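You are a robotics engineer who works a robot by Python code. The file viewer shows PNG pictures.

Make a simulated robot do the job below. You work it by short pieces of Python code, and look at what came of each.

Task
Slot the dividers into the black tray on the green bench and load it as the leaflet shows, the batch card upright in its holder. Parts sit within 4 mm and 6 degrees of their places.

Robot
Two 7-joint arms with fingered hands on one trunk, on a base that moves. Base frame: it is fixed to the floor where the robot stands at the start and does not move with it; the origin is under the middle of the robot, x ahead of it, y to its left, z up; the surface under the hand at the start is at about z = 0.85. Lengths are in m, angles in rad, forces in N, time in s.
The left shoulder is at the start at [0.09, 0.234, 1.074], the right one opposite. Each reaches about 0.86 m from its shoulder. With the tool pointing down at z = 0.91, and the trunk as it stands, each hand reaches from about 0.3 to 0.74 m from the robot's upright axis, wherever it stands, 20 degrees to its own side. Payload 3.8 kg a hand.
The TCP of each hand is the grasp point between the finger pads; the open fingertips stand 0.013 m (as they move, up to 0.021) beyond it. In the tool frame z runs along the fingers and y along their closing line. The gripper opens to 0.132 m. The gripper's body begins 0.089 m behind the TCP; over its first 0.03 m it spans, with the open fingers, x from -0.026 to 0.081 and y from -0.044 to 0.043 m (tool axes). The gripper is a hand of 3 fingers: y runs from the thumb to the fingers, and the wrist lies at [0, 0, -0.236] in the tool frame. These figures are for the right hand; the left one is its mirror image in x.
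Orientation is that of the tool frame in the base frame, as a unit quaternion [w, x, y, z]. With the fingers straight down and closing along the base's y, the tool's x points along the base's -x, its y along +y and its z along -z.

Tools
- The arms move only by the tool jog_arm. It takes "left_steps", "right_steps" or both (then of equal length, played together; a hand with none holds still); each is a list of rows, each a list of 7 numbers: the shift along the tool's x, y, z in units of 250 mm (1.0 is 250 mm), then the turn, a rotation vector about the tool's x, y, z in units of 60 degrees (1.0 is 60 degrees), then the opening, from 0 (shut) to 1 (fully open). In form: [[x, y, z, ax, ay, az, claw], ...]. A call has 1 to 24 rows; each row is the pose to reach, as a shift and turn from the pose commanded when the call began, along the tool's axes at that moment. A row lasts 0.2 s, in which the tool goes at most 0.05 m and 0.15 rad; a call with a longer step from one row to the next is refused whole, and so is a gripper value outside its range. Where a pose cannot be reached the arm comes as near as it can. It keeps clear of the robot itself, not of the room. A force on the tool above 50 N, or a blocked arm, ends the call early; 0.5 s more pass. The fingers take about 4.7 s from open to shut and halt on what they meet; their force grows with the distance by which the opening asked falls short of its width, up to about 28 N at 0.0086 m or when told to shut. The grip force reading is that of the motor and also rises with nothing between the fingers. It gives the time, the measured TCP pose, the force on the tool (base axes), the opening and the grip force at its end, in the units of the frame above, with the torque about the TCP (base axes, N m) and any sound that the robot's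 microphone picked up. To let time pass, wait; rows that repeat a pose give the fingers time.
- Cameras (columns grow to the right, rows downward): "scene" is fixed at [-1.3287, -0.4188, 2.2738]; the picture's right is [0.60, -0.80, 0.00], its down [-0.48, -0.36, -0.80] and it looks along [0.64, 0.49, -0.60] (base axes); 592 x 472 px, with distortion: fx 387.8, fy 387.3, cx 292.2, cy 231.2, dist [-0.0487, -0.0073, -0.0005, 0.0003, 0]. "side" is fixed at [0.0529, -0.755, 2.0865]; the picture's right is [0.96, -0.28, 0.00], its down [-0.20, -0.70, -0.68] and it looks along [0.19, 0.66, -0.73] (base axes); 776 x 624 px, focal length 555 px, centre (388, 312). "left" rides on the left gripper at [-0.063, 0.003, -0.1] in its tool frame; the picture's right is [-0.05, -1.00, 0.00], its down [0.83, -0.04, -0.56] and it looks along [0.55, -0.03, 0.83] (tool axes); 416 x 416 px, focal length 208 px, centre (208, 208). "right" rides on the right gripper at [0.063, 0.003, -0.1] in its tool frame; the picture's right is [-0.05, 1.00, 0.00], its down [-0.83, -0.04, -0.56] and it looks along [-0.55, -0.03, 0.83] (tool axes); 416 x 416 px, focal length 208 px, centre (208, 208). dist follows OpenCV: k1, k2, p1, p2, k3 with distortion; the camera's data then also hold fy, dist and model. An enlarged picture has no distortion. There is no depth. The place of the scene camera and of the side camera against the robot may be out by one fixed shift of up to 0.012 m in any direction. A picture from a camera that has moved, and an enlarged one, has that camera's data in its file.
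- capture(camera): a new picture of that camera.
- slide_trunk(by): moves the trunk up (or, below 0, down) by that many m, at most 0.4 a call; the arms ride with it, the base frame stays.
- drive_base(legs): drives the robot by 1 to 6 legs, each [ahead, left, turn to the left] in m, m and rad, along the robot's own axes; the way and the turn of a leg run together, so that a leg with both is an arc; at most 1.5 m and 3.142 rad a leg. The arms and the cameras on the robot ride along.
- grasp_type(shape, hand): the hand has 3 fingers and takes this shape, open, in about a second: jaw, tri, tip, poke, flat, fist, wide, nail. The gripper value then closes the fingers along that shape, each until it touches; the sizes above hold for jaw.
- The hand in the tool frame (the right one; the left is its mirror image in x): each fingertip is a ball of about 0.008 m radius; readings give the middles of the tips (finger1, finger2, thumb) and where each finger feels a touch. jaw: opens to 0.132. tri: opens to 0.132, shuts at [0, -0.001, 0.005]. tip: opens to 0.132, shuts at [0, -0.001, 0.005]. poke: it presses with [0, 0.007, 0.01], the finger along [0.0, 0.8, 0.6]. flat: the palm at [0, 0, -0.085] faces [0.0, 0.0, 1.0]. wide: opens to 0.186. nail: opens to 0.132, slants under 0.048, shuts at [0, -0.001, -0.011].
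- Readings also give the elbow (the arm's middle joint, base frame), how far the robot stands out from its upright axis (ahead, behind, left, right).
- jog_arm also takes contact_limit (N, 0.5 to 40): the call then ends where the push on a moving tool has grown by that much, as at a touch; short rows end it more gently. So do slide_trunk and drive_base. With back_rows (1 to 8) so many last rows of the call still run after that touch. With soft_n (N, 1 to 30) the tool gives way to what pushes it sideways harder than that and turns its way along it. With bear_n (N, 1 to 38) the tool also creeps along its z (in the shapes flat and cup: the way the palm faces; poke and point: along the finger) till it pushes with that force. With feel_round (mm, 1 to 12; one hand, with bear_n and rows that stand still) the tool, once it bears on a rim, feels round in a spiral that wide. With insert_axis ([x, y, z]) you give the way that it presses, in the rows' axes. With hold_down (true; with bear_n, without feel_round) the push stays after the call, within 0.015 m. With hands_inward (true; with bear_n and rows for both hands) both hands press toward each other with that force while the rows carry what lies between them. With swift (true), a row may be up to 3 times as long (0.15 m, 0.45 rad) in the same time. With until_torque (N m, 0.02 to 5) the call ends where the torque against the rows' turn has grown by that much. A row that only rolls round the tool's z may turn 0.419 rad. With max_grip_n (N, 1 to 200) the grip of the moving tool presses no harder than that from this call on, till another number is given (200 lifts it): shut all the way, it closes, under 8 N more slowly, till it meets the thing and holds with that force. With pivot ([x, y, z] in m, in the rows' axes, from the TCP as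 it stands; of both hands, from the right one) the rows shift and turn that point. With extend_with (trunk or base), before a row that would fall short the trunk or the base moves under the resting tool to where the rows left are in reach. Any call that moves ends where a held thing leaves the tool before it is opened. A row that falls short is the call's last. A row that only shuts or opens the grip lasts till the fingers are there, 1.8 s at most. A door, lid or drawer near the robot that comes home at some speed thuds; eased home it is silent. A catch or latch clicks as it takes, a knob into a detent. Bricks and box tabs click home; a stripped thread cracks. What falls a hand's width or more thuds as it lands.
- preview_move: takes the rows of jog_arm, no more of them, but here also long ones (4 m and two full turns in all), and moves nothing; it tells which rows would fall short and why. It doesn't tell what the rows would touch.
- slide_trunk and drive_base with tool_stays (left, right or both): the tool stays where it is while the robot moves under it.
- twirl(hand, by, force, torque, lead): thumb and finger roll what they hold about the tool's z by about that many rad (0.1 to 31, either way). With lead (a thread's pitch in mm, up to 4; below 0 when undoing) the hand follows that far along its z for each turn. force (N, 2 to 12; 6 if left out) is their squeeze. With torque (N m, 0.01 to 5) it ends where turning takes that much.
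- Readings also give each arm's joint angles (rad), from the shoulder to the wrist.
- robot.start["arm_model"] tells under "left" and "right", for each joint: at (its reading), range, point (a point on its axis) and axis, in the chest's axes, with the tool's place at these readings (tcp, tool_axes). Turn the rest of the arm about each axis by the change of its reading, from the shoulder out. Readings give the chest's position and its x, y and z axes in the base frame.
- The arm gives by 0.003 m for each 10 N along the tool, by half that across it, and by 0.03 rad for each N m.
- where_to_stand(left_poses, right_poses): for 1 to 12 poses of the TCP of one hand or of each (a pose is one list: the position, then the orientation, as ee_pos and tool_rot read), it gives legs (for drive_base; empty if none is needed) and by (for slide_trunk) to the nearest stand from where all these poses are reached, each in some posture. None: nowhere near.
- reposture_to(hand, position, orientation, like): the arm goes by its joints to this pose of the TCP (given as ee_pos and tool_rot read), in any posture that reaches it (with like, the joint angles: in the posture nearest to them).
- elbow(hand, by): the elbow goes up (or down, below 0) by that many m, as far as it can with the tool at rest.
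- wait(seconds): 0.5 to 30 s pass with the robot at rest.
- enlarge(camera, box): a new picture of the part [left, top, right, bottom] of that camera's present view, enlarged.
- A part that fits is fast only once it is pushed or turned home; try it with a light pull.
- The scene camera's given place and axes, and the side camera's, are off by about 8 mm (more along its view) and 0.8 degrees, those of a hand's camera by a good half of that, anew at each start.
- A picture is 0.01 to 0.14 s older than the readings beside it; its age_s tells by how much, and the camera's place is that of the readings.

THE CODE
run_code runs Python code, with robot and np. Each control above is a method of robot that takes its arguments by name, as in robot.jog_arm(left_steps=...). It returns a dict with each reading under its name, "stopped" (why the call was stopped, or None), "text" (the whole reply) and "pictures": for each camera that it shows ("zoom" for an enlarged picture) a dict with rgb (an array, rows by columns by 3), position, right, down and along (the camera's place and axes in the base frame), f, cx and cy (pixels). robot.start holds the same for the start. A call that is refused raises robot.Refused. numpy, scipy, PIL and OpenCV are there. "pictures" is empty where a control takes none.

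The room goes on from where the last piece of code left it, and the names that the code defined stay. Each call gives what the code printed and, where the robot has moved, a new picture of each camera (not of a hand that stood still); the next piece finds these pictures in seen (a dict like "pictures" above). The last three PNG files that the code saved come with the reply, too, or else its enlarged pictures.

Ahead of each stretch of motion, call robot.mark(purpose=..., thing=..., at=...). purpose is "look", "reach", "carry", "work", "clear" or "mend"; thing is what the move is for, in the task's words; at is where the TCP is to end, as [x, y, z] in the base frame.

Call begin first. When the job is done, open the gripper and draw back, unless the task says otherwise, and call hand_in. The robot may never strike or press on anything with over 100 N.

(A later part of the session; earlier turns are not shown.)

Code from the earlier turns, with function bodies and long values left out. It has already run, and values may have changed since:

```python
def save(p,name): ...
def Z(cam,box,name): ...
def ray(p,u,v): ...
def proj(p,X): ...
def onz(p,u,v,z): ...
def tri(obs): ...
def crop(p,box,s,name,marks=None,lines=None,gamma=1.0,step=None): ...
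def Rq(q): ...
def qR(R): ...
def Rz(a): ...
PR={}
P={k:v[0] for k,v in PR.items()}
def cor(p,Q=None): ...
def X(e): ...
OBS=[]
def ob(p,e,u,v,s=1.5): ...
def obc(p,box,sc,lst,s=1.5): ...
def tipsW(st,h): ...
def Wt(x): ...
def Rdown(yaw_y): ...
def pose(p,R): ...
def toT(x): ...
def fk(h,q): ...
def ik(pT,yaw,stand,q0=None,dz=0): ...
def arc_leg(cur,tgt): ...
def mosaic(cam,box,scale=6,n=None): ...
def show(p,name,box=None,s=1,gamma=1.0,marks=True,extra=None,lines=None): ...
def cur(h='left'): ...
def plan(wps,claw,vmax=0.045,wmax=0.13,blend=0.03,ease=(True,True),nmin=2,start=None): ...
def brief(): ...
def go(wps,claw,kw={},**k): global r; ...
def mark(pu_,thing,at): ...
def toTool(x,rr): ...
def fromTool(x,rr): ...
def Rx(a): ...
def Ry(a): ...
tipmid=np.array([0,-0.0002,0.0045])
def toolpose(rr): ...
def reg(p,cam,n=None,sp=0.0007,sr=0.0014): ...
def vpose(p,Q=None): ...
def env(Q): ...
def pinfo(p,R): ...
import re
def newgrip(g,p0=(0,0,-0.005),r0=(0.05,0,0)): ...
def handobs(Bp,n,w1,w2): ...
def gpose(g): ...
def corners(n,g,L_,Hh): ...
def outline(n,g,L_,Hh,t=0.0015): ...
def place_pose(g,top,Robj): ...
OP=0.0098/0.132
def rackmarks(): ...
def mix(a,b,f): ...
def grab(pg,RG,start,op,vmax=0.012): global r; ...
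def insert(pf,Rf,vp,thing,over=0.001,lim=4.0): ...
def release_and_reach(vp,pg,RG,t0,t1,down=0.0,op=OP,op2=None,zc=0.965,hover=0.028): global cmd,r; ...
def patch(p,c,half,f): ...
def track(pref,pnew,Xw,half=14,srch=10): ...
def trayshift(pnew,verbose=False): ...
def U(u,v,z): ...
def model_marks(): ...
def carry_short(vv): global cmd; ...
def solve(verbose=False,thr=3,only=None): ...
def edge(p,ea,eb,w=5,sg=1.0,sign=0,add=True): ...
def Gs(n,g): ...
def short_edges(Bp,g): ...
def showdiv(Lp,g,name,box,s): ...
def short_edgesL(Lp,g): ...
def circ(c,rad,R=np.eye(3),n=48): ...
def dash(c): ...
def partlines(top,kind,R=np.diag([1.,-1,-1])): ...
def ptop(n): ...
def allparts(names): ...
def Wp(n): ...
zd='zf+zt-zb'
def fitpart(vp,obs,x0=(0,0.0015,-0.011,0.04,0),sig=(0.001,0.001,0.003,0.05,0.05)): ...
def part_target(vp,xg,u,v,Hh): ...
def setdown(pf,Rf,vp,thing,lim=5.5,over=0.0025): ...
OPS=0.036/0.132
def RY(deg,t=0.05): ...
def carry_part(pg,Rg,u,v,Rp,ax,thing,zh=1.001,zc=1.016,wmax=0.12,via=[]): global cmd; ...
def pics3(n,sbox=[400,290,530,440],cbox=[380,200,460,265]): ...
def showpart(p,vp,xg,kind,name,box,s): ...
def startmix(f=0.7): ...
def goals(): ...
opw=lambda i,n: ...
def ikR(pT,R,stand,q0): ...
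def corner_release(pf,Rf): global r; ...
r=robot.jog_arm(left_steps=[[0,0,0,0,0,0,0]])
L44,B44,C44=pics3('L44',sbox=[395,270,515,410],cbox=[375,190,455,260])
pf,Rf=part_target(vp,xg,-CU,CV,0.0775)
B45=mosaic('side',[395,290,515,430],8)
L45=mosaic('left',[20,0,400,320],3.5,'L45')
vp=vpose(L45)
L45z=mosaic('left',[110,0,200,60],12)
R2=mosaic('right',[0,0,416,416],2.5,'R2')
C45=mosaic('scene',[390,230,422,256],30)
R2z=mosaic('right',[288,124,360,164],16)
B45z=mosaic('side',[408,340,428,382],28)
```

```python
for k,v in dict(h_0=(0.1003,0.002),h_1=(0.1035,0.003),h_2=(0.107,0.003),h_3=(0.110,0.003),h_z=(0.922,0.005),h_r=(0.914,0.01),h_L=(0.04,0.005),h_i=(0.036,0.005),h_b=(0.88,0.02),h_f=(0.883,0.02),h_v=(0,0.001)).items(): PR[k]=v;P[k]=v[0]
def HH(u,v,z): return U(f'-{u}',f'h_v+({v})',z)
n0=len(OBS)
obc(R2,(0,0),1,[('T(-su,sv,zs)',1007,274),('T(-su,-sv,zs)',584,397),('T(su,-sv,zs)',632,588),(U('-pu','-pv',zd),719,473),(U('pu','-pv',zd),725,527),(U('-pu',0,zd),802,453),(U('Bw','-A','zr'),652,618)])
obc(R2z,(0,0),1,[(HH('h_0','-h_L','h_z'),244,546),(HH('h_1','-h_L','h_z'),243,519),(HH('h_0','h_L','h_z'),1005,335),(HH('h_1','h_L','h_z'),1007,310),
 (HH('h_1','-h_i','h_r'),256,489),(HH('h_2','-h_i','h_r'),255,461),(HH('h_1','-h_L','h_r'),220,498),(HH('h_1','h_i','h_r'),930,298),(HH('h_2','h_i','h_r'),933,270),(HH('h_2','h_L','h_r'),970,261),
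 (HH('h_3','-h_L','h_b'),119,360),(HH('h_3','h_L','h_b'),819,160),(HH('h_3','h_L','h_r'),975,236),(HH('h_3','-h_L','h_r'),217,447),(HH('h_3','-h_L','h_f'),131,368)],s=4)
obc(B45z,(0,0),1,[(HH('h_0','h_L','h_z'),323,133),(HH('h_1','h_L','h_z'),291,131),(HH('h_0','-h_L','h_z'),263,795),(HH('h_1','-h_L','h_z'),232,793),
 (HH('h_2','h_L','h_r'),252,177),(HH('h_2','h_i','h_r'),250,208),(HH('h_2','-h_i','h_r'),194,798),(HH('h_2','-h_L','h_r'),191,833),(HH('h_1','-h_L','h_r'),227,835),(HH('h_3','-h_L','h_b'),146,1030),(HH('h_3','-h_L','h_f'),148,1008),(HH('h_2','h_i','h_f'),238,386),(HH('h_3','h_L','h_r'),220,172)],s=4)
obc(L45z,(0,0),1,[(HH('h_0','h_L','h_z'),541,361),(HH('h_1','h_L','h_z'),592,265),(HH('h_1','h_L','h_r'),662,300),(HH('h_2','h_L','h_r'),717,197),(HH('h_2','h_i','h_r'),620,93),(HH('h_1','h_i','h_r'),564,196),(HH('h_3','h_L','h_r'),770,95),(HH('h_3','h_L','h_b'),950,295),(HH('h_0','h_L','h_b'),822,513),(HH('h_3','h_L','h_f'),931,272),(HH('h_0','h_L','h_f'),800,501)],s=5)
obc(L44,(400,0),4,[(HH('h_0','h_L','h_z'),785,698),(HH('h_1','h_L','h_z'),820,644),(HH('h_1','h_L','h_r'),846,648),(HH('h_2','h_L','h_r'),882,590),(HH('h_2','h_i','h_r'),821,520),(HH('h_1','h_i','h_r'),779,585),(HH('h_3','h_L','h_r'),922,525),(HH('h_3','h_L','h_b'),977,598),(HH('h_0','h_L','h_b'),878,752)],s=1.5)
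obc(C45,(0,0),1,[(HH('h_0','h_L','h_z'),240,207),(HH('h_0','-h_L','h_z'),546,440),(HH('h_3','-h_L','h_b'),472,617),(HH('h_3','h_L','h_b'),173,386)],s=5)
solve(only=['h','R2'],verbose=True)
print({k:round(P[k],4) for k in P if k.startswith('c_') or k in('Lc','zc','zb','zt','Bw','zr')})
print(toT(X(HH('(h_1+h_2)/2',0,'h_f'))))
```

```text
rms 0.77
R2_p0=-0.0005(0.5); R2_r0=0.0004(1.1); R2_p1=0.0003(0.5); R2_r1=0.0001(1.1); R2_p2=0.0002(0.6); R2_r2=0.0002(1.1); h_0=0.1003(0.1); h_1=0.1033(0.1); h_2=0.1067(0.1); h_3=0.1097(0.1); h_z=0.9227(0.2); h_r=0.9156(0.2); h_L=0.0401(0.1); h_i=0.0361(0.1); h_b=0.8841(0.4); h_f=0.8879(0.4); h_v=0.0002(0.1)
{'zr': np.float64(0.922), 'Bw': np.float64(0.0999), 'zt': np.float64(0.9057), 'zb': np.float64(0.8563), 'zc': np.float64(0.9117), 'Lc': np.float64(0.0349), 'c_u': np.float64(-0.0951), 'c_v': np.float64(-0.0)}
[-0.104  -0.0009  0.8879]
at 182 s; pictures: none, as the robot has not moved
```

```python
print(OP,OPS,tipmid)
RC=RY(0,0.11)
a,b=X('K(c_u,c_v-Lc,zc)'),X('K(c_u,c_v+Lc,zc)');print(toT(a),toT(b))
dv=toT(b)-toT(a);yawc=np.degrees(np.arctan2(dv[1],dv[0]))-90;print(yawc)
RC=RY(yawc,0.11)
pc=X('K(c_u,c_v,zc-0.009)')-RC@tipmid;print(pinfo(pc,RC))
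s=(pf-[0,0,0.001]+Rf@[0,0.0016,-0.0015],Rf)
wps=[([s[0][0],s[0][1],0.98],Rf),([pc[0],pc[1],0.975],RC),(pc+[0,0,0.028],RC)]
rows=plan(wps,0.026/0.132,vmax=0.035,blend=0.025,start=s);print(len(rows));print(robot.preview_move(left_steps=rows)['text'])
print(np.round([toT(s[0]+s[1]@np.array(x[:3])*0.25) for x in rows],3))
print({k:round(float(P[k]),4) for k in P if re.match(r'g\w*_[pr]\d',k)})
```

```text
0.07424242424242423 0.2727272727272727 [ 0.     -0.0002  0.0045]
[-0.0652  0.3251  0.9117] [-0.0652  0.395   0.9117]
0.04140757018539887
T [-0.0655  0.3601  0.9072] yaw 0.04 z [ 0.1098  0.0001 -0.994 ]
12
every row is in reach
left fingertips at the last pose, as now bent (base frame): [[0.568, 0.403, 0.928], [0.577, 0.425, 0.928], [0.544, 0.426, 0.927]]
[[-0.059  0.102  0.934]
 [-0.059  0.102  0.957]
 [-0.059  0.122  0.979]
 [-0.06   0.156  0.979]
 [-0.061  0.189  0.978]
 [-0.062  0.223  0.978]
 [-0.063  0.256  0.977]
 [-0.064  0.29   0.976]
 [-0.065  0.323  0.976]
 [-0.065  0.355  0.969]
 [-0.065  0.36   0.947]
 [-0.065  0.36   0.935]]
{'g1_p0': 0.0005, 'g1_r0': 0.0902, 'g1_p1': 0.0012, 'g1_r1': 0.0053, 'g1_p2': -0.0091, 'g1_r2': -0.0078, 'g2_p0': 0.0, 'g2_r0': 0.1034, 'g2_p1': 0.0014, 'g2_r1': 0.0022, 'g2_p2': -0.0085, 'g2_r2': -0.0008, 'g3_p0': 0.0, 'g3_r0': 0.1199, 'g3_p1': 0.0009, 'g3_r1': 0.007, 'g3_p2': -0.007, 'g3_r2': -0.0007, 'g3b_p0': 0.0001, 'g3b_r0': 0.1221, 'g3b_p1': 0.0009, 'g3b_r1': 0.0003, 'g3b_p2': -0.0072, 'g3b_r2': -0.0002, 'g4_p0': -0.0009, 'g4_r0': 0.126, 'g4_p1': 0.002, 'g4_r1': 0.0048, 'g4_p2': -0.0082, 'g4_r2': -0.0006, 'g5_p0': -0.0002, 'g5_r0': 0.0987, 'g5_p1': 0.0008, 'g5_r1': 0.0017, 'g5_p2': -0.0079, 'g5_r2': -0.0028}
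at 182 s; pictures: scene, side
```

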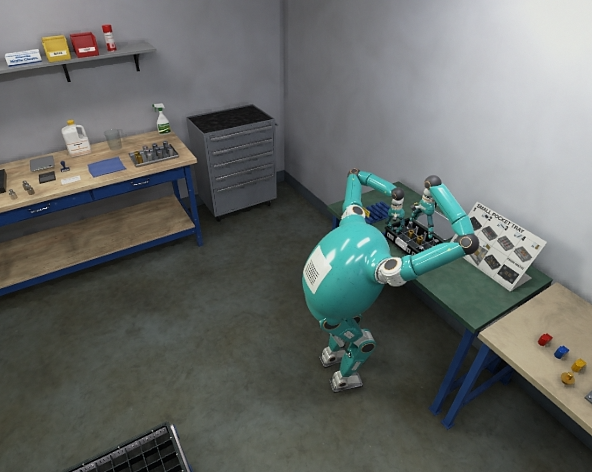

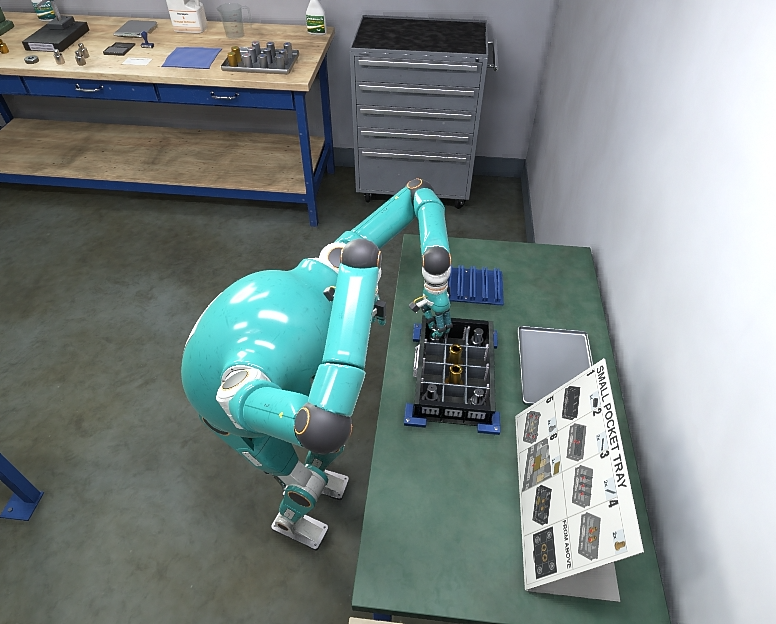

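```python
s=corner_release(pf,Rf)
assert np.linalg.norm(r['left_contact_force'])<6
mark('reach','batch card',pc)
wps=[([s[0][0],s[0][1],0.975],Rf),([pc[0],pc[1],0.968],RC),(pc+[0,0,0.028],RC)]
go(wps,lambda i,n:0.026/0.132 if i<4 else OP,vmax=0.03,blend=0.025,start=s)
cmd=(pc+[0,0,0.028],RC);print('cmd',pinfo(*cmd))
L46,B46,C46=pics3('L46',sbox=[400,225,520,430],cbox=[350,175,420,235])
```

```text
t 182.9 stop None | T [-0.0596  0.1042  0.9225] yaw 307.13 z [ 0.0599 -0.0808 -0.9949] | F [-0.4505  0.5719 -0.2   ] M [0.02, 0.02, -0.03] open 0.0257 grip 0.1
  tips [[-0.0123, 0.0214, 0.0054], [0.0115, 0.0195, 0.0045], [-0.0007, -0.0204, 0.0033]] q [1.759, 1.67, -0.956, 2.403, -1.293, 1.506, -2.615] chest [0.0575, 0.1797, 1.0673]
  > left joints allow a turn about the tool's z of: [0.349, -5.585]
13 rows
t 185.9 stop None | T [-0.0683  0.3629  0.9319] yaw 0.11 z [ 0.1085 -0.0102 -0.994 ] | F [0.1259 0.4839 0.6   ] M [0.01, -0.03, 0.03] open 0.0097 grip 0.1
  tips [[-0.0119, 0.0132, 0.0053], [0.0118, 0.0122, 0.0051], [-0.0008, -0.0138, 0.0035]] q [1.721, 2.478, -1.311, 2.229, -1.201, 1.311, -2.717] chest [0.0577, 0.1796, 1.0665]
  > left joints allow a turn about the tool's z of: [0.349, -5.76]
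cmd T [-0.0655  0.3601  0.9352] yaw 0.04 z [ 0.1098  0.0001 -0.994 ]
at 186 s; pictures: scene, left, side, a.png, b.png, c.png
```

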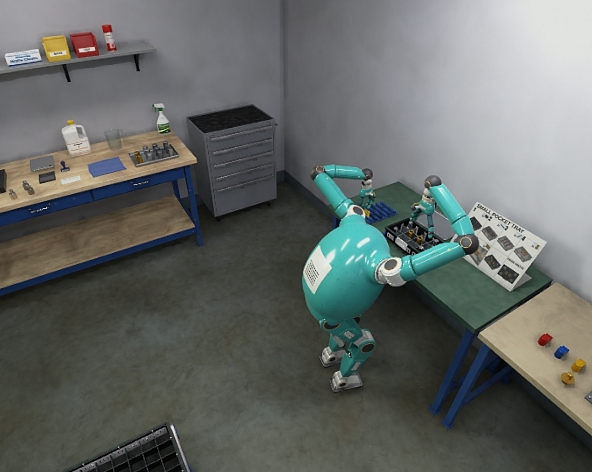

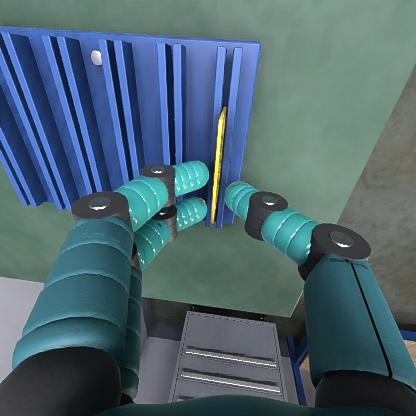

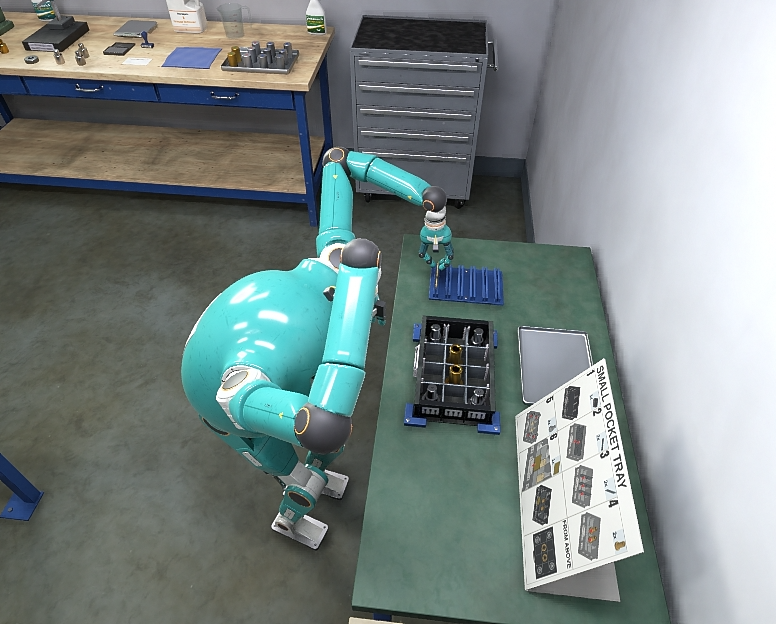

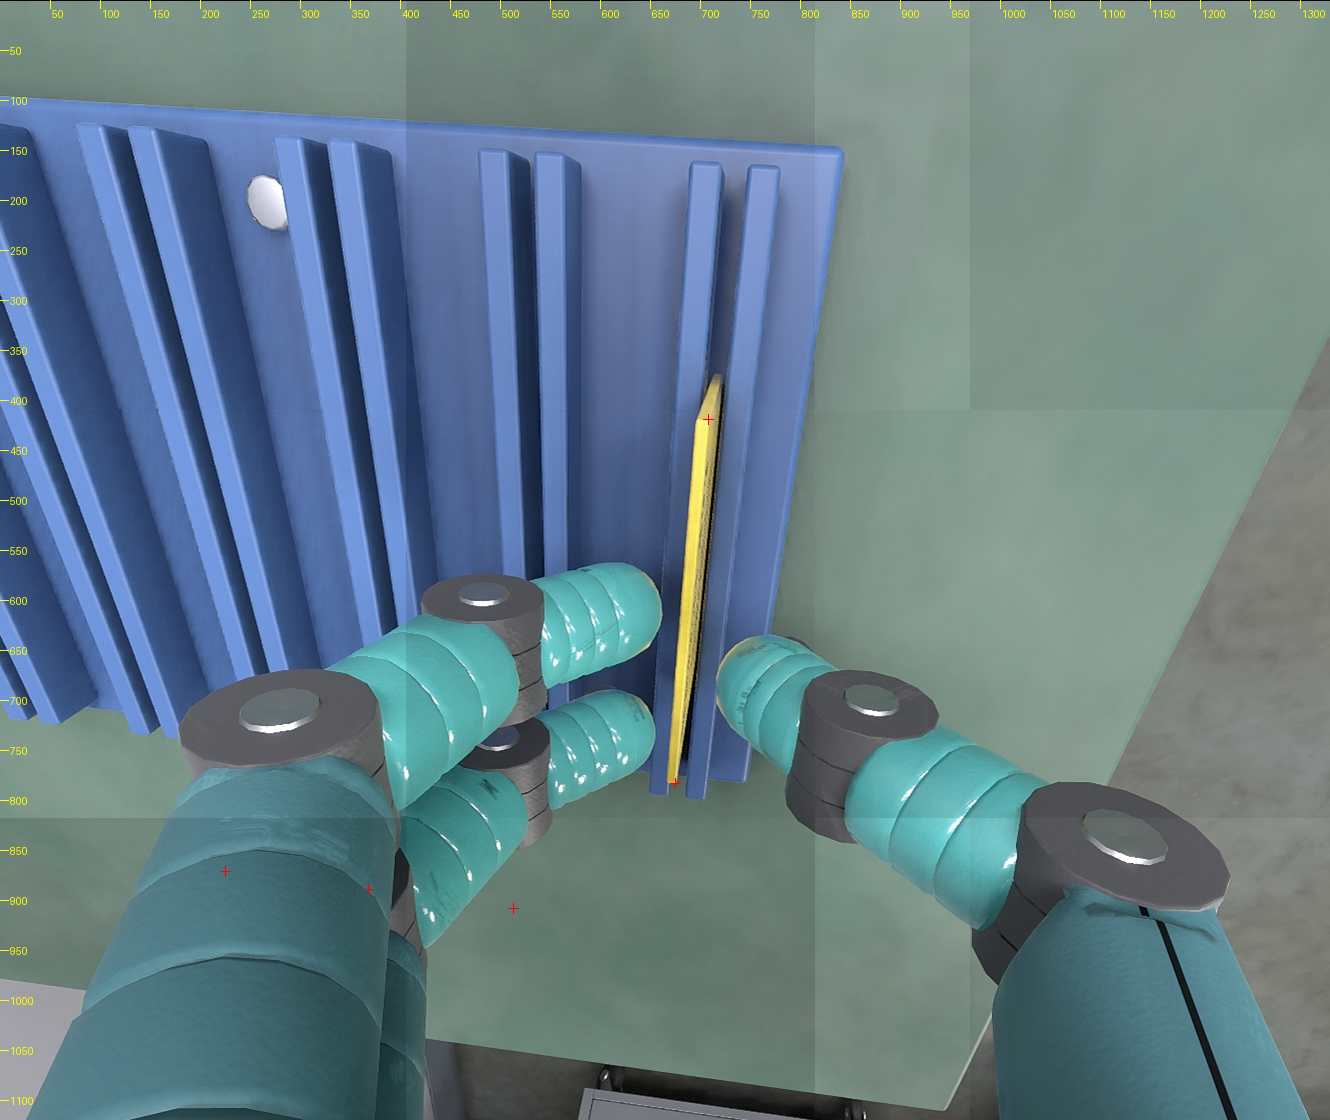

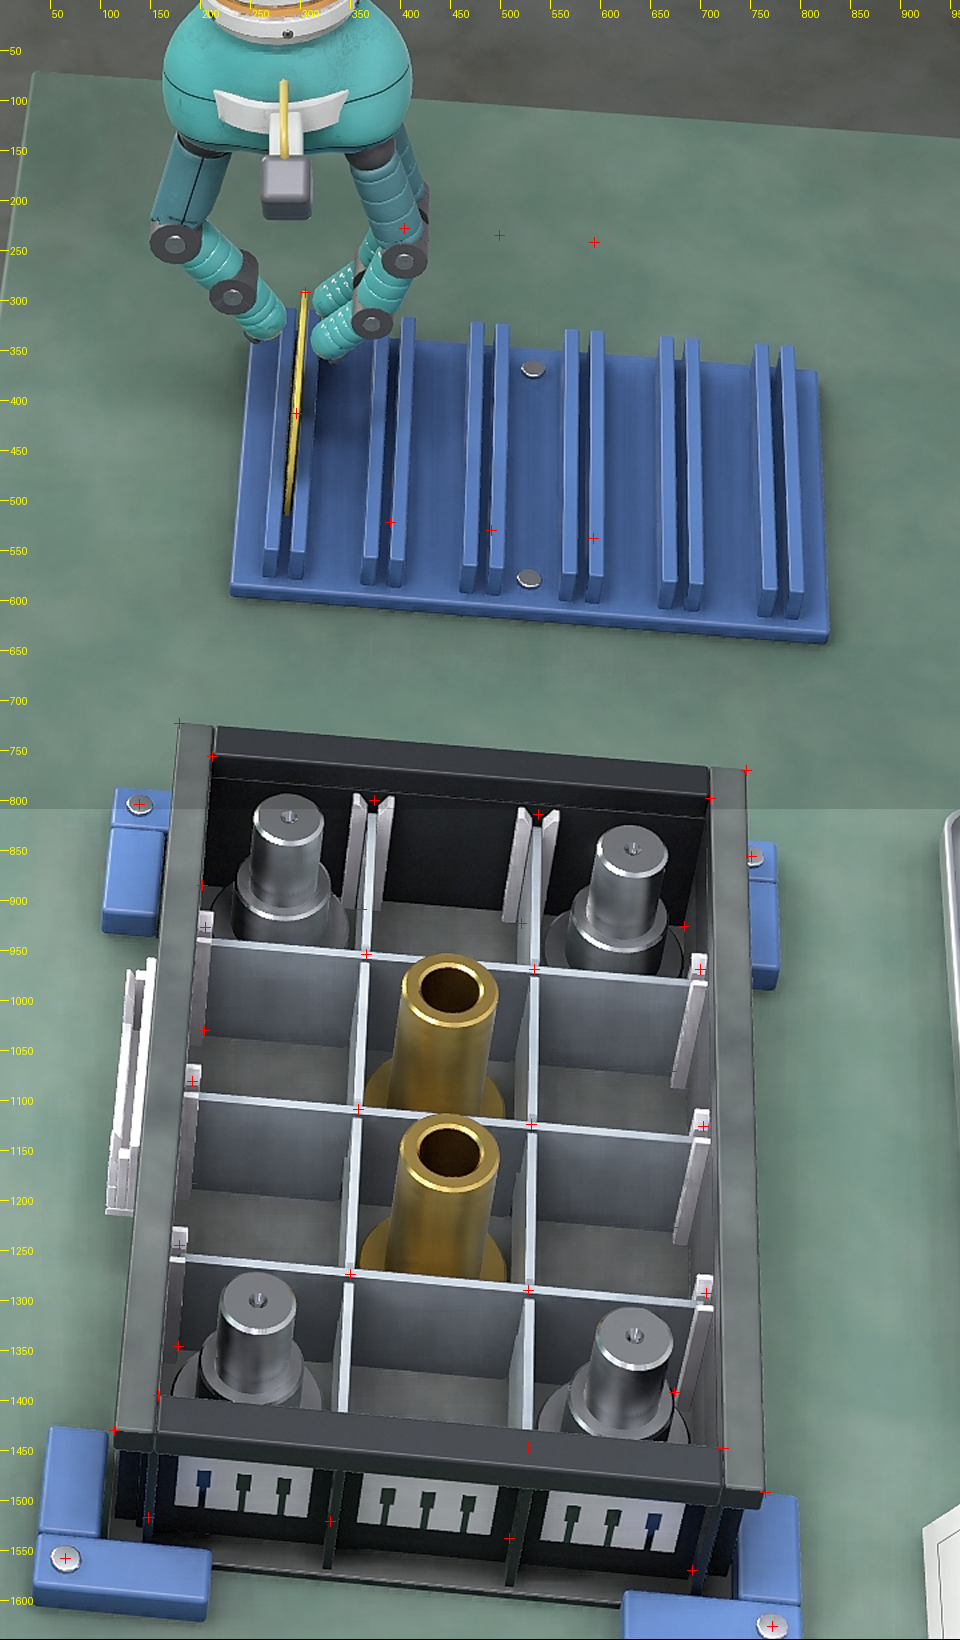

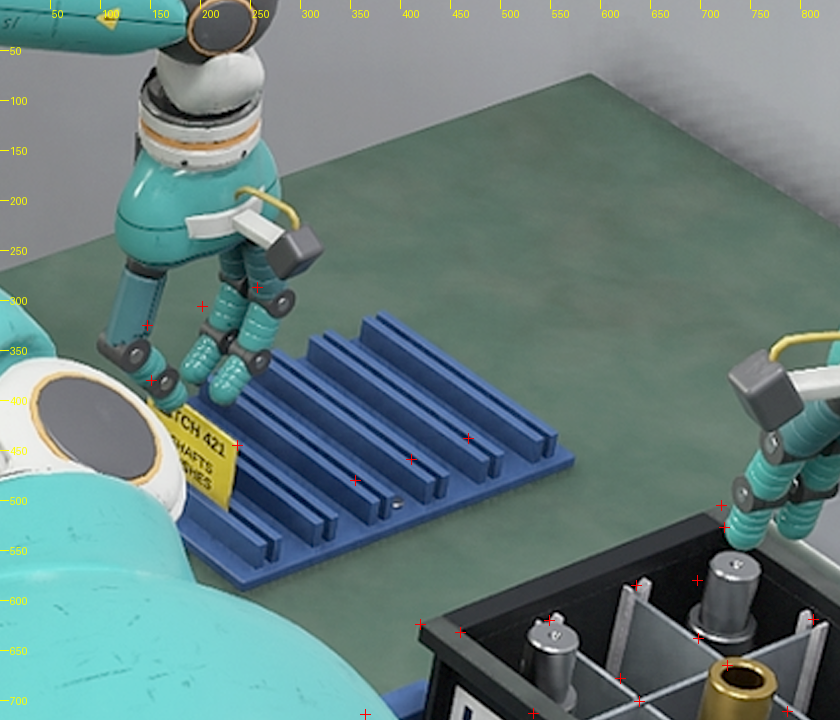

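```python
print(sorted(set(o[1] for o in OBS if o[1].startswith('K('))))
obc(L46,(0,0),1,[('K(c_u,c_v-Lc,zc)',703,420),('K(c_u,c_v+Lc,zc)',672,783)])
solve(only=['L46'],verbose=True)
vp=vpose(L46);print('vis',pinfo(*vp));print('cmd',pinfo(*cmd))
ex=sorted(set(o[1] for o in OBS if o[1].startswith('K(')))
for e in ex: print(e,np.round(proj(cor(L46),X(e))))
print(sorted(set(re.sub(r'L\d+','Ln',o[1]) for o in OBS if o[1].startswith('H('))))
```

```text
['K(c_u,c_v+Lc,zc)', 'K(c_u,c_v-Lc,zc)', 'K(l1_u,l1_v+(Ll-0.5*ch),zt-0.5*ch)', 'K(l1_u,l1_v+(Ll-1*ch),zt-0*ch)', 'K(l1_u,l1_v+pv,zt)', 'K(l1_u,l1_v,zt)', 'K(l1_u,l1_v-(Ll-0*ch),zb+1*ch)', 'K(l1_u,l1_v-(Ll-0*ch),zt-1*ch)', 'K(l1_u,l1_v-(Ll-0.5*ch),zb+0.5*ch)', 'K(l1_u,l1_v-(Ll-0.5*ch),zt-0.5*ch)', 'K(l1_u,l1_v-(Ll-1*ch),zt-0*ch)', 'K(l1_u,l1_v-Ll+ch,zt)', 'K(l1_u,l1_v-pv,zt)', 'K(l2_u,l2_v+(Ll-1*ch),zt-0*ch)', 'K(l2_u,l2_v+pv,zt)', 'K(l2_u,l2_v,zt)', 'K(l2_u,l2_v-(Ll-0*ch),zb+1*ch)', 'K(l2_u,l2_v-(Ll-0*ch),zt-1*ch)', 'K(l2_u,l2_v-(Ll-0.5*ch),zb+0.5*ch)', 'K(l2_u,l2_v-(Ll-0.5*ch),zt-0.5*ch)', 'K(l2_u,l2_v-(Ll-1*ch),zt-0*ch)', 'K(l2_u,l2_v-pv,zt)', 'K(s1_u,s1_v+(Ls-0.5*ch),zt-0.5*ch)', 'K(s1_u,s1_v+(Ls-1*ch),zt-0*ch)', 'K(s1_u,s1_v+Ls-ch,zt)', 'K(s1_u,s1_v-(Ls-0*ch),zb+1*ch)', 'K(s1_u,s1_v-(Ls-0*ch),zt-1*ch)', 'K(s1_u,s1_v-(Ls-0.5*ch),zb+0.5*ch)', 'K(s1_u,s1_v-(Ls-0.5*ch),zt-0.5*ch)', 'K(s1_u,s1_v-(Ls-1*ch),zt-0*ch)', 'K(s1_u,s1_v-Ls+ch,zt)', 'K(s2_u,s2_v+(Ls-1*ch),zt-0*ch)', 'K(s2_u,s2_v+Ls-ch,zt)', 'K(s2_u,s2_v-(Ls-0*ch),zb+1*ch)', 'K(s2_u,s2_v-(Ls-0*ch),zt-1*ch)', 'K(s2_u,s2_v-(Ls-0.5*ch),zb+0.5*ch)', 'K(s2_u,s2_v-(Ls-0.5*ch),zt-0.5*ch)', 'K(s2_u,s2_v-Ls+ch,zt)', 'K(s3_u,s3_v+(Ls-1*ch),zt-0*ch)', 'K(s3_u,s3_v+Ls-ch,zt)', 'K(s3_u,s3_v-(Ls-0*ch),zb+1*ch)', 'K(s3_u,s3_v-(Ls-0*ch),zt-1*ch)', 'K(s3_u,s3_v-(Ls-0.5*ch),zb+0.5*ch)',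 'K(s3_u,s3_v-Ls+ch,zt)']
rms 0.19
L46_p0=-0.0007(0.3); L46_r0=0.0001(1.4); L46_p1=0.0001(0.3); L46_r1=0.0003(1.4); L46_p2=0.0000(0.5); L46_r2=0.0000(1.4)
vis T [-0.0672  0.363   0.932 ] yaw 0.10 z [ 0.1096 -0.0092 -0.9939]
cmd T [-0.0655  0.3601  0.9352] yaw 0.04 z [ 0.1098  0.0001 -0.994 ]
K(c_u,c_v+Lc,zc) [672. 783.]
K(c_u,c_v-Lc,zc) [704. 420.]
K(l1_u,l1_v+(Ll-0.5*ch),zt-0.5*ch) [147. 972.]
K(l1_u,l1_v+(Ll-1*ch),zt-0*ch) [144. 973.]
K(l1_u,l1_v+pv,zt) [ 60. 803.]
K(l1_u,l1_v,zt) [-72. 537.]
K(l1_u,l1_v-(Ll-0*ch),zb+1*ch) [-201. -415.]
K(l1_u,l1_v-(Ll-0*ch),zt-1*ch) [-701. -769.]
K(l1_u,l1_v-(Ll-0.5*ch),zb+0.5*ch) [-191. -401.]
K(l1_u,l1_v-(Ll-0.5*ch),zt-0.5*ch) [-707. -762.]
K(l1_u,l1_v-(Ll-1*ch),zt-0*ch) [-713. -756.]
K(l1_u,l1_v-Ll+ch,zt) [-713. -756.]
K(l1_u,l1_v-pv,zt) [-293.   91.]
K(l2_u,l2_v+(Ll-1*ch),zt-0*ch) [ 24. 956.]
K(l2_u,l2_v+pv,zt) [-82. 785.]
K(l2_u,l2_v,zt) [-247.  519.]
K(l2_u,l2_v-(Ll-0*ch),zb+1*ch) [-424. -419.]
K(l2_u,l2_v-(Ll-0*ch),zt-1*ch) [-1022.  -765.]
K(l2_u,l2_v-(Ll-0.5*ch),zb+0.5*ch) [-413. -405.]
K(l2_u,l2_v-(Ll-0.5*ch),zt-0.5*ch) [-1029.  -758.]
K(l2_u,l2_v-(Ll-1*ch),zt-0*ch) [-1036.  -752.]
K(l2_u,l2_v-pv,zt) [-522.   76.]
K(s1_u,s1_v+(Ls-0.5*ch),zt-0.5*ch) [512. 909.]
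K(s1_u,s1_v+(Ls-1*ch),zt-0*ch) [511. 909.]
K(s1_u,s1_v+Ls-ch,zt) [511. 909.]
K(s1_u,s1_v-(Ls-0*ch),zb+1*ch) [537.  46.]
K(s1_u,s1_v-(Ls-0*ch),zt-1*ch) [446. -44.]
K(s1_u,s1_v-(Ls-0.5*ch),zb+0.5*ch) [538.  54.]
K(s1_u,s1_v-(Ls-0.5*ch),zt-0.5*ch) [444. -37.]
K(s1_u,s1_v-(Ls-1*ch),zt-0*ch) [443. -29.]
K(s1_u,s1_v-Ls+ch,zt) [443. -29.]
K(s2_u,s2_v+(Ls-1*ch),zt-0*ch) [366. 890.]
K(s2_u,s2_v+Ls-ch,zt) [366. 890.]
K(s2_u,s2_v-(Ls-0*ch),zb+1*ch) [334.  34.]
K(s2_u,s2_v-(Ls-0*ch),zt-1*ch) [163. -59.]
K(s2_u,s2_v-(Ls-0.5*ch),zb+0.5*ch) [337.  41.]
K(s2_u,s2_v-(Ls-0.5*ch),zt-0.5*ch) [161. -52.]
K(s2_u,s2_v-Ls+ch,zt) [158. -45.]
K(s3_u,s3_v+(Ls-1*ch),zt-0*ch) [223. 871.]
K(s3_u,s3_v+Ls-ch,zt) [223. 871.]
K(s3_u,s3_v-(Ls-0*ch),zb+1*ch) [136.  22.]
K(s3_u,s3_v-(Ls-0*ch),zt-1*ch) [-108.  -73.]
K(s3_u,s3_v-(Ls-0.5*ch),zb+0.5*ch) [141.  30.]
K(s3_u,s3_v-Ls+ch,zt) [-114.  -59.]
['H("Ln",-fdx,fdy,fdz)', 'H("Ln",-fpx,fpy,fpz)', 'H("Ln",-tdx,tdy,tdz)', 'H("Ln",fdx,fdy,fdz)', 'H("Ln",fpx,fpy,fpz)', 'H("Ln",tdx,tdy,tdz)', 'H("Ln",w1x,w1y,w1z)', 'H("Ln",w2x,w2y,w2z)']
at 186 s; pictures: none, as the robot has not moved
```

```python
mark('reach','batch card',pc)
grab(pc,RC,mix(cmd,vp,0.5),OP,vmax=0.01)
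L47,B47,C47=pics3('L47',sbox=[410,225,490,310],cbox=[350,185,400,235])
```

```text
t 188.2 stop None | T [-0.0654  0.361   0.9071] yaw 359.89 z [ 0.1169 -0.0016 -0.9931] | F [-0.4961 -0.6356  0.6   ] M [-0.01, 0.01, 0.03] open 0.0 grip 27.7
  tips [[-0.012, 0.0061, 0.0051], [0.0117, 0.0056, 0.0049], [0.0004, -0.0077, 0.003]] q [1.689, 2.459, -1.367, 2.264, -1.262, 1.223, -2.684] chest [0.0577, 0.1796, 1.0665]
  > left joints allow a turn about the tool's z of: [0.349, -5.76]
at 188 s; pictures: scene, left, side, a.png, b.png, c.png
```

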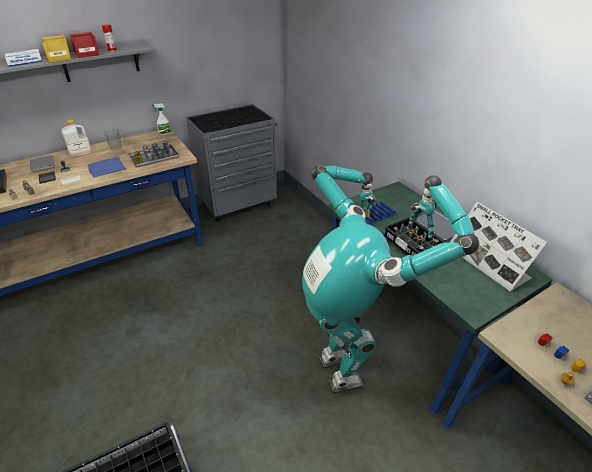

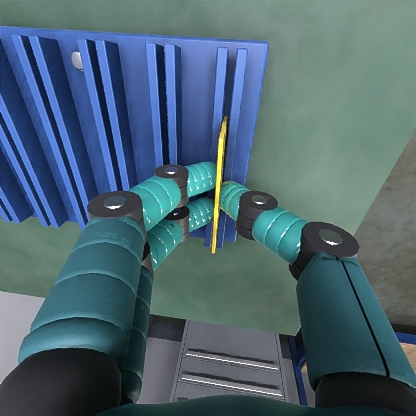

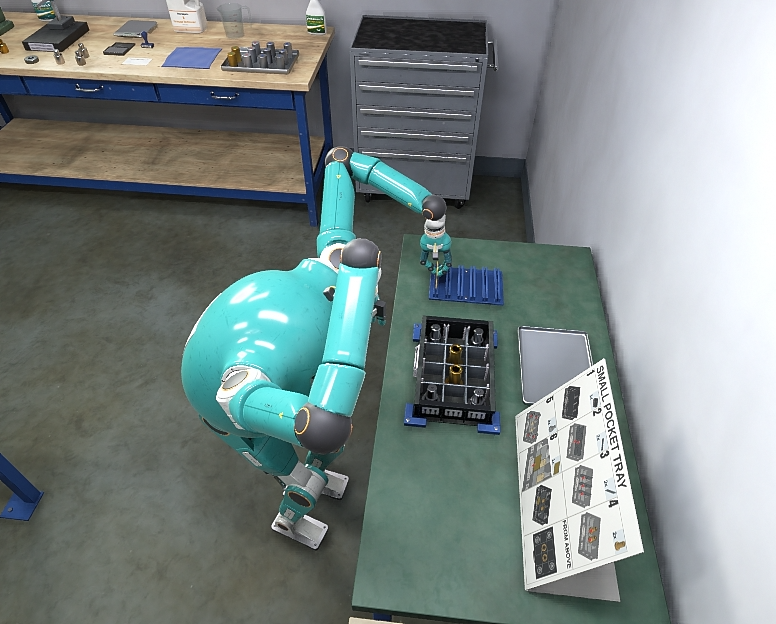

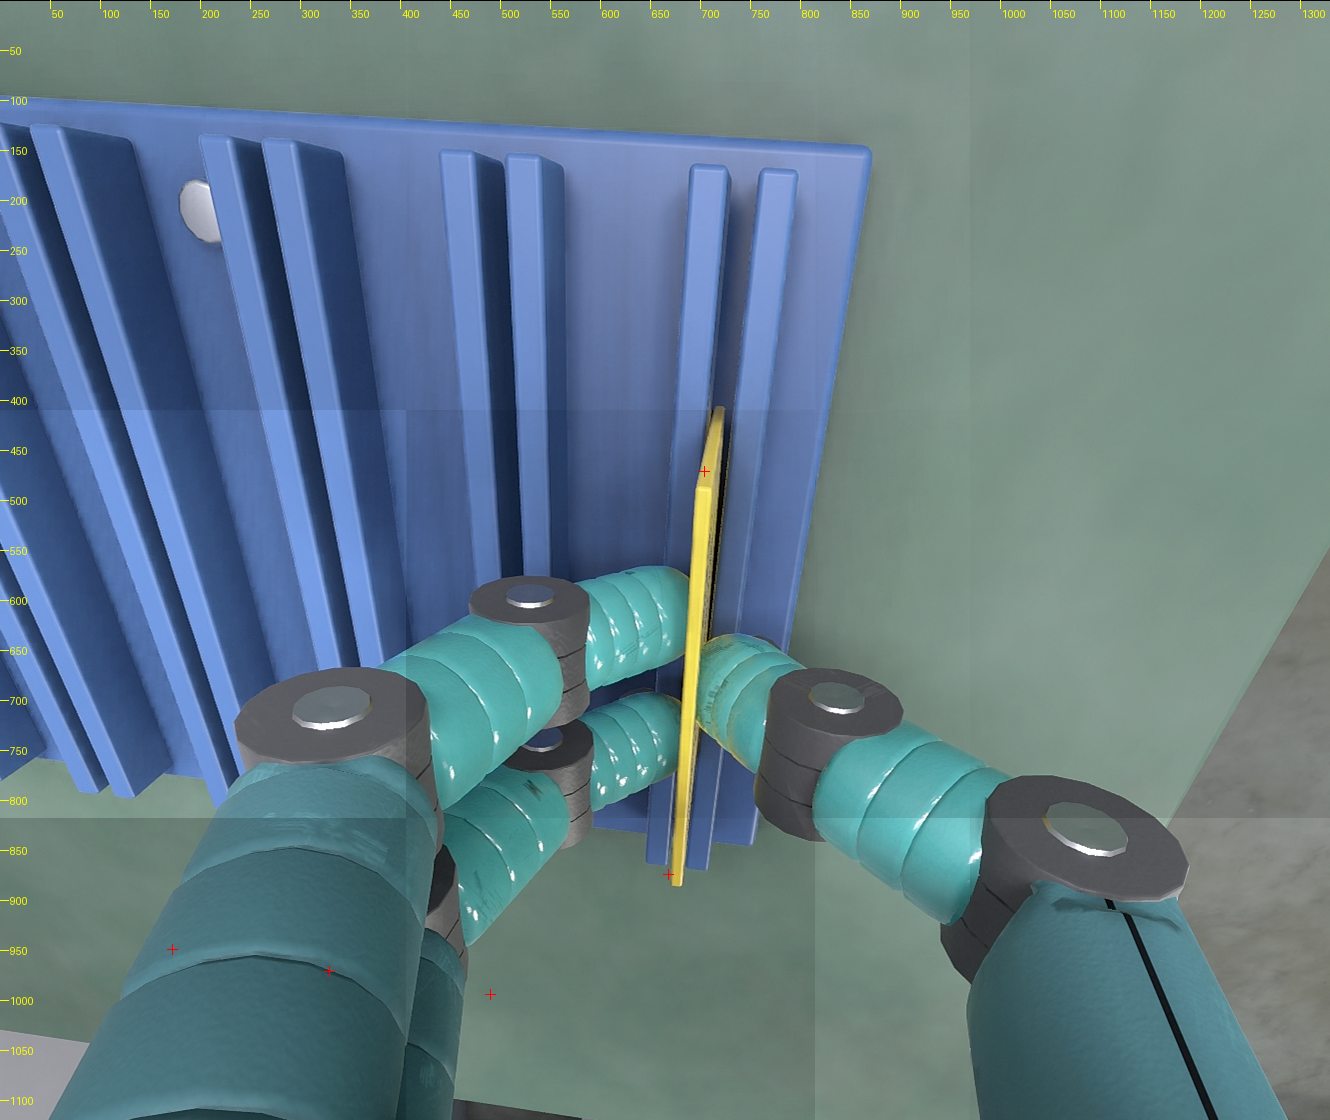

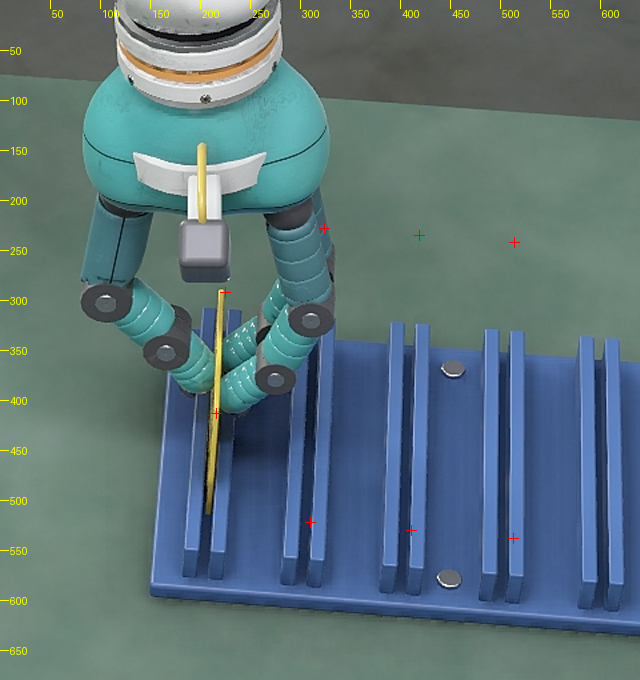

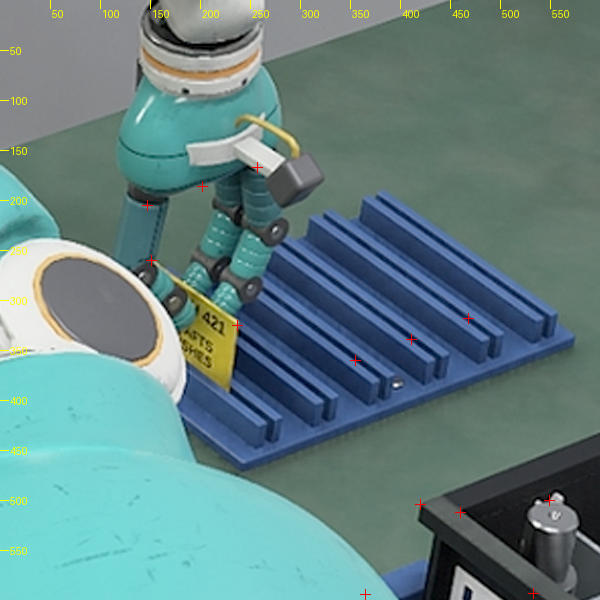

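```python
RH=RY(0,0.11)
ph=X(HH('(h_1+h_2)/2',0,'0.981'))-(RH@tipmid)*[1,1,0]
wps=[([pc[0],pc[1],0.995],RC),([ph[0],ph[1],0.998],RH),(ph,RH)]
rows=plan(wps,0.0,vmax=0.03,blend=0.04,start=(pc,RC));t=robot.preview_move(left_steps=rows)['text'];print(t)
assert t.startswith('every row')
mark('carry','batch card',[ph[0],ph[1],0.938])
go(wps,0.0,vmax=0.03,blend=0.04,start=(pc,RC));cmd=(ph,RH);print('cmd',pinfo(*cmd))
L48,B48,C48=pics3('L48',sbox=[395,290,475,430],cbox=[375,195,445,260])
R3=mosaic('right',[270,90,416,230],7,'R3')
```

```text
every row is in reach
left fingertips at the last pose, as now bent (base frame): [[0.386, 0.084, 0.976], [0.395, 0.107, 0.976], [0.378, 0.101, 0.977]]
17 rows
t 192.0 stop None | T [-0.104  -0.0019  0.98  ] yaw 359.98 z [ 0.1108  0.0002 -0.9938] | F [ 0.3534 -0.0713  0.5   ] M [0.01, 0.01, -0.01] open 0.0 grip 27.9
  tips [[-0.0124, 0.0044, 0.0038], [0.0117, 0.0056, 0.0049], [-0.0002, -0.0068, 0.0032]] q [2.073, 1.155, -0.944, 2.335, -1.215, 1.784, -1.185] chest [0.0592, 0.1802, 1.0673]
  > left joints allow a turn about the tool's z of: [1.745, -4.363]
cmd T [-0.1043 -0.0009  0.981 ] yaw 360.00 z [ 0.1098  0.     -0.994 ]
at 192 s; pictures: scene, left, side, a.png, b.png, c.png
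```

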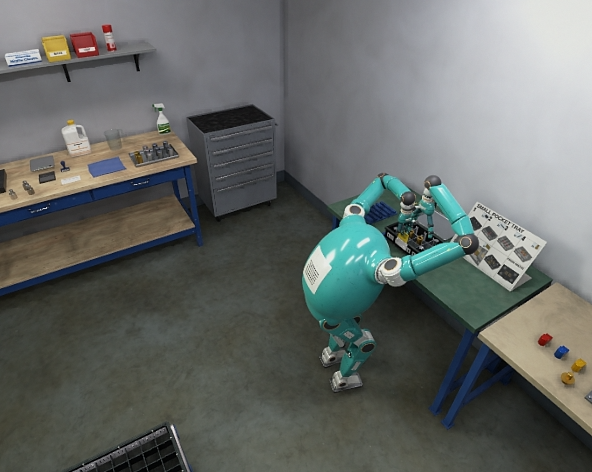

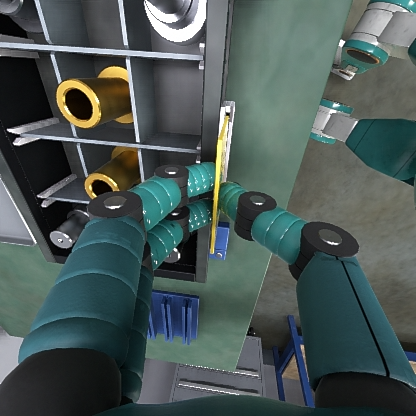

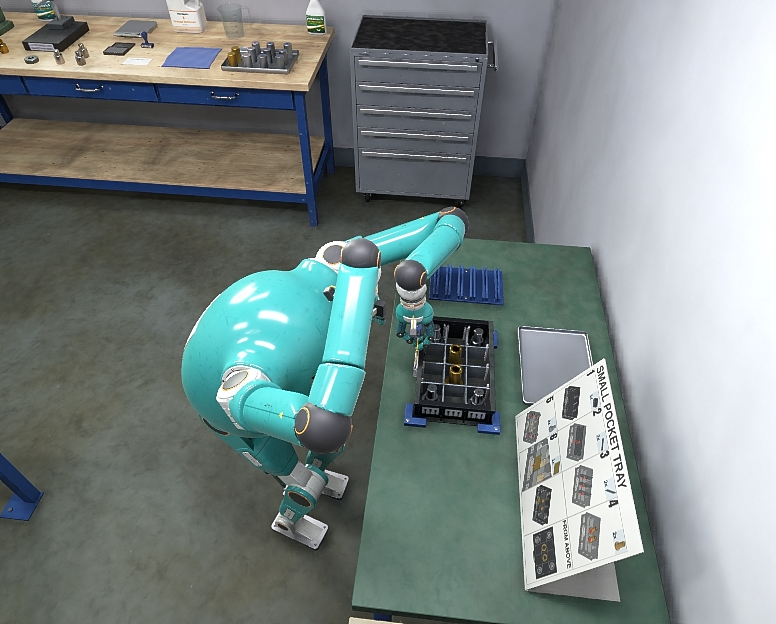

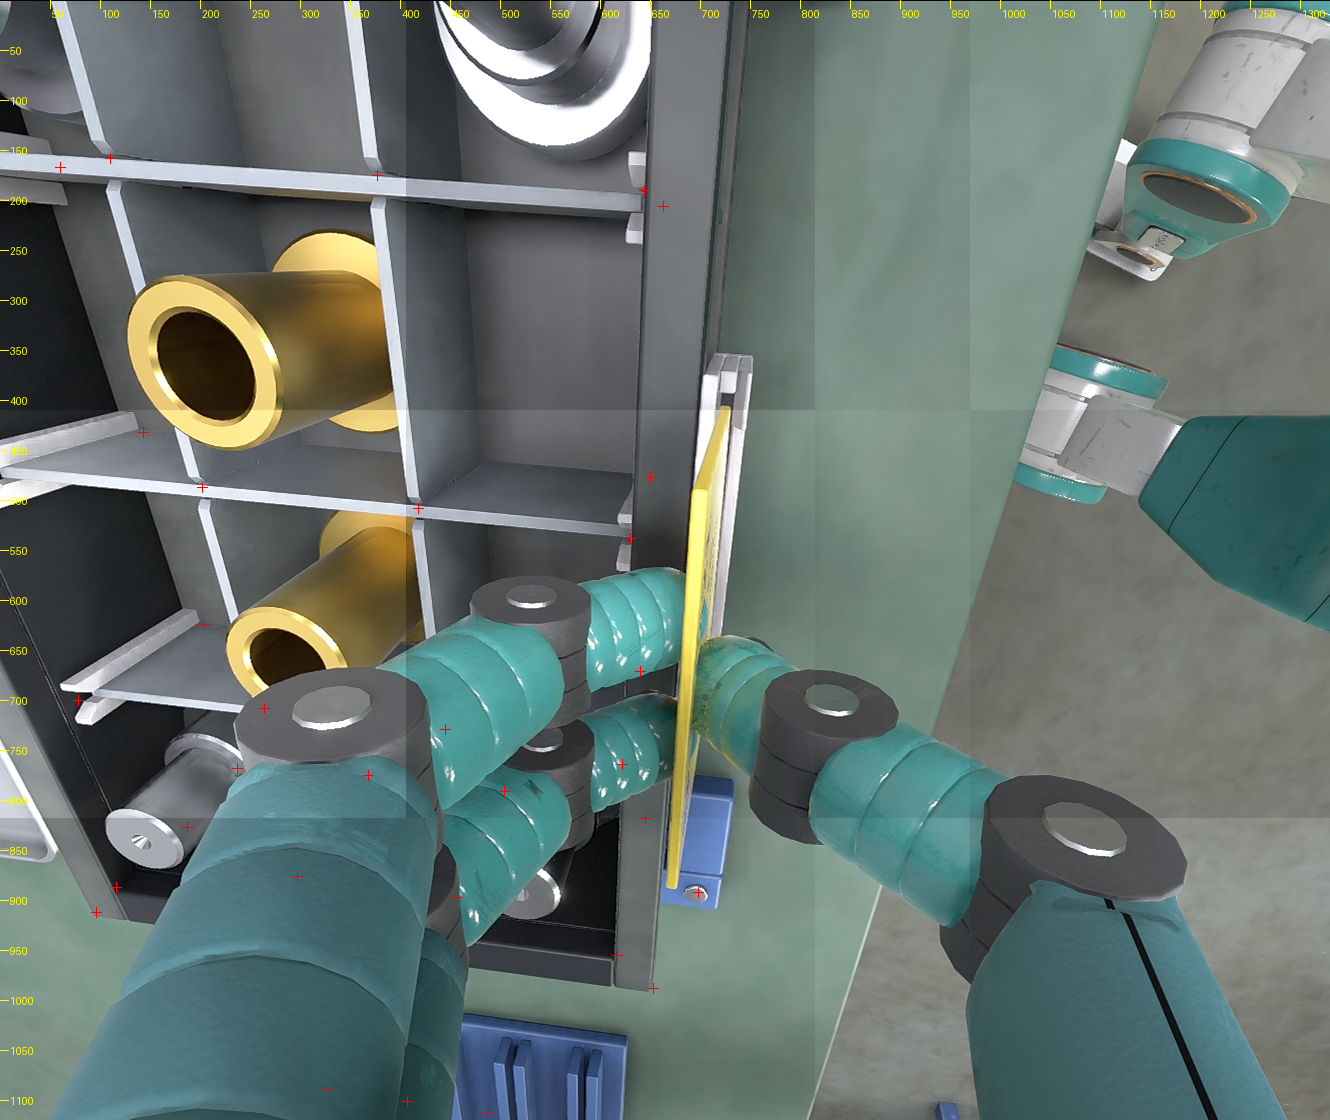

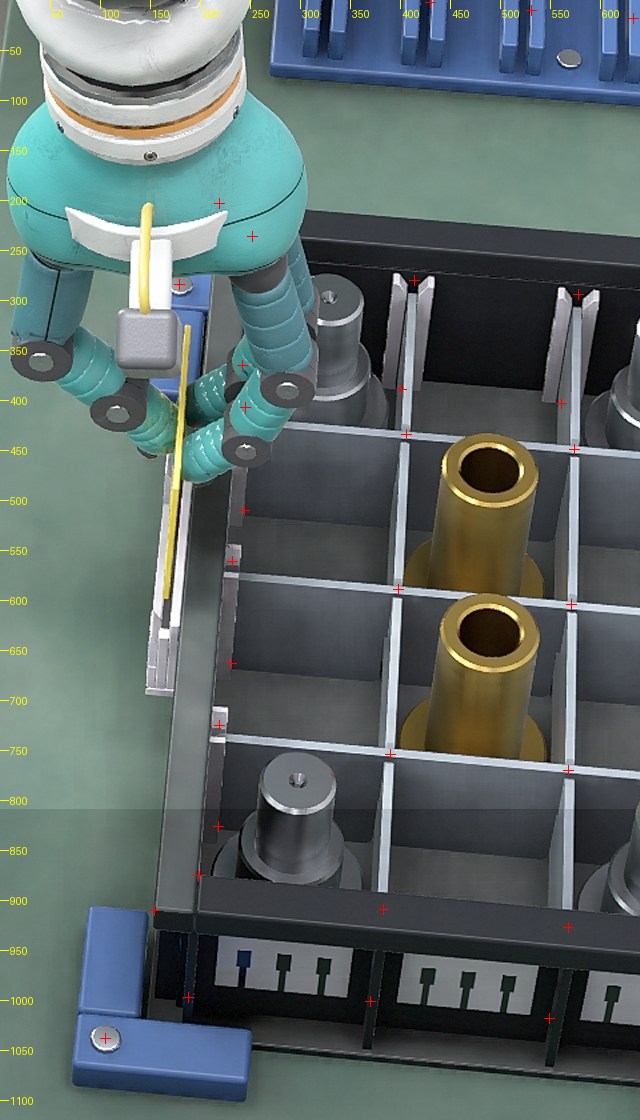

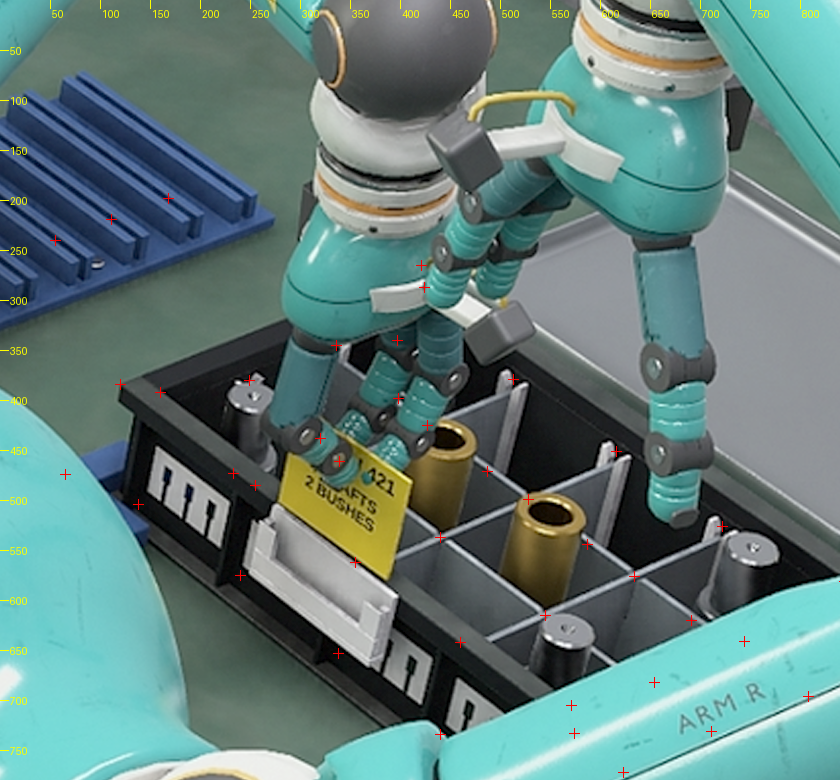

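```python
L48z=mosaic('left',[205,92,250,150],16);L48z['id']='L48';show(L48z,'a.png',marks=False)
show(R3,'b.png',marks=True,gamma=0.8)
C48z=mosaic('scene',[391,224,419,256],30);show(C48z,'c.png',marks=False)
B48z=mosaic('side',[406,326,428,380],22)
```

```text
at 192 s; pictures: a.png, b.png, c.png
```

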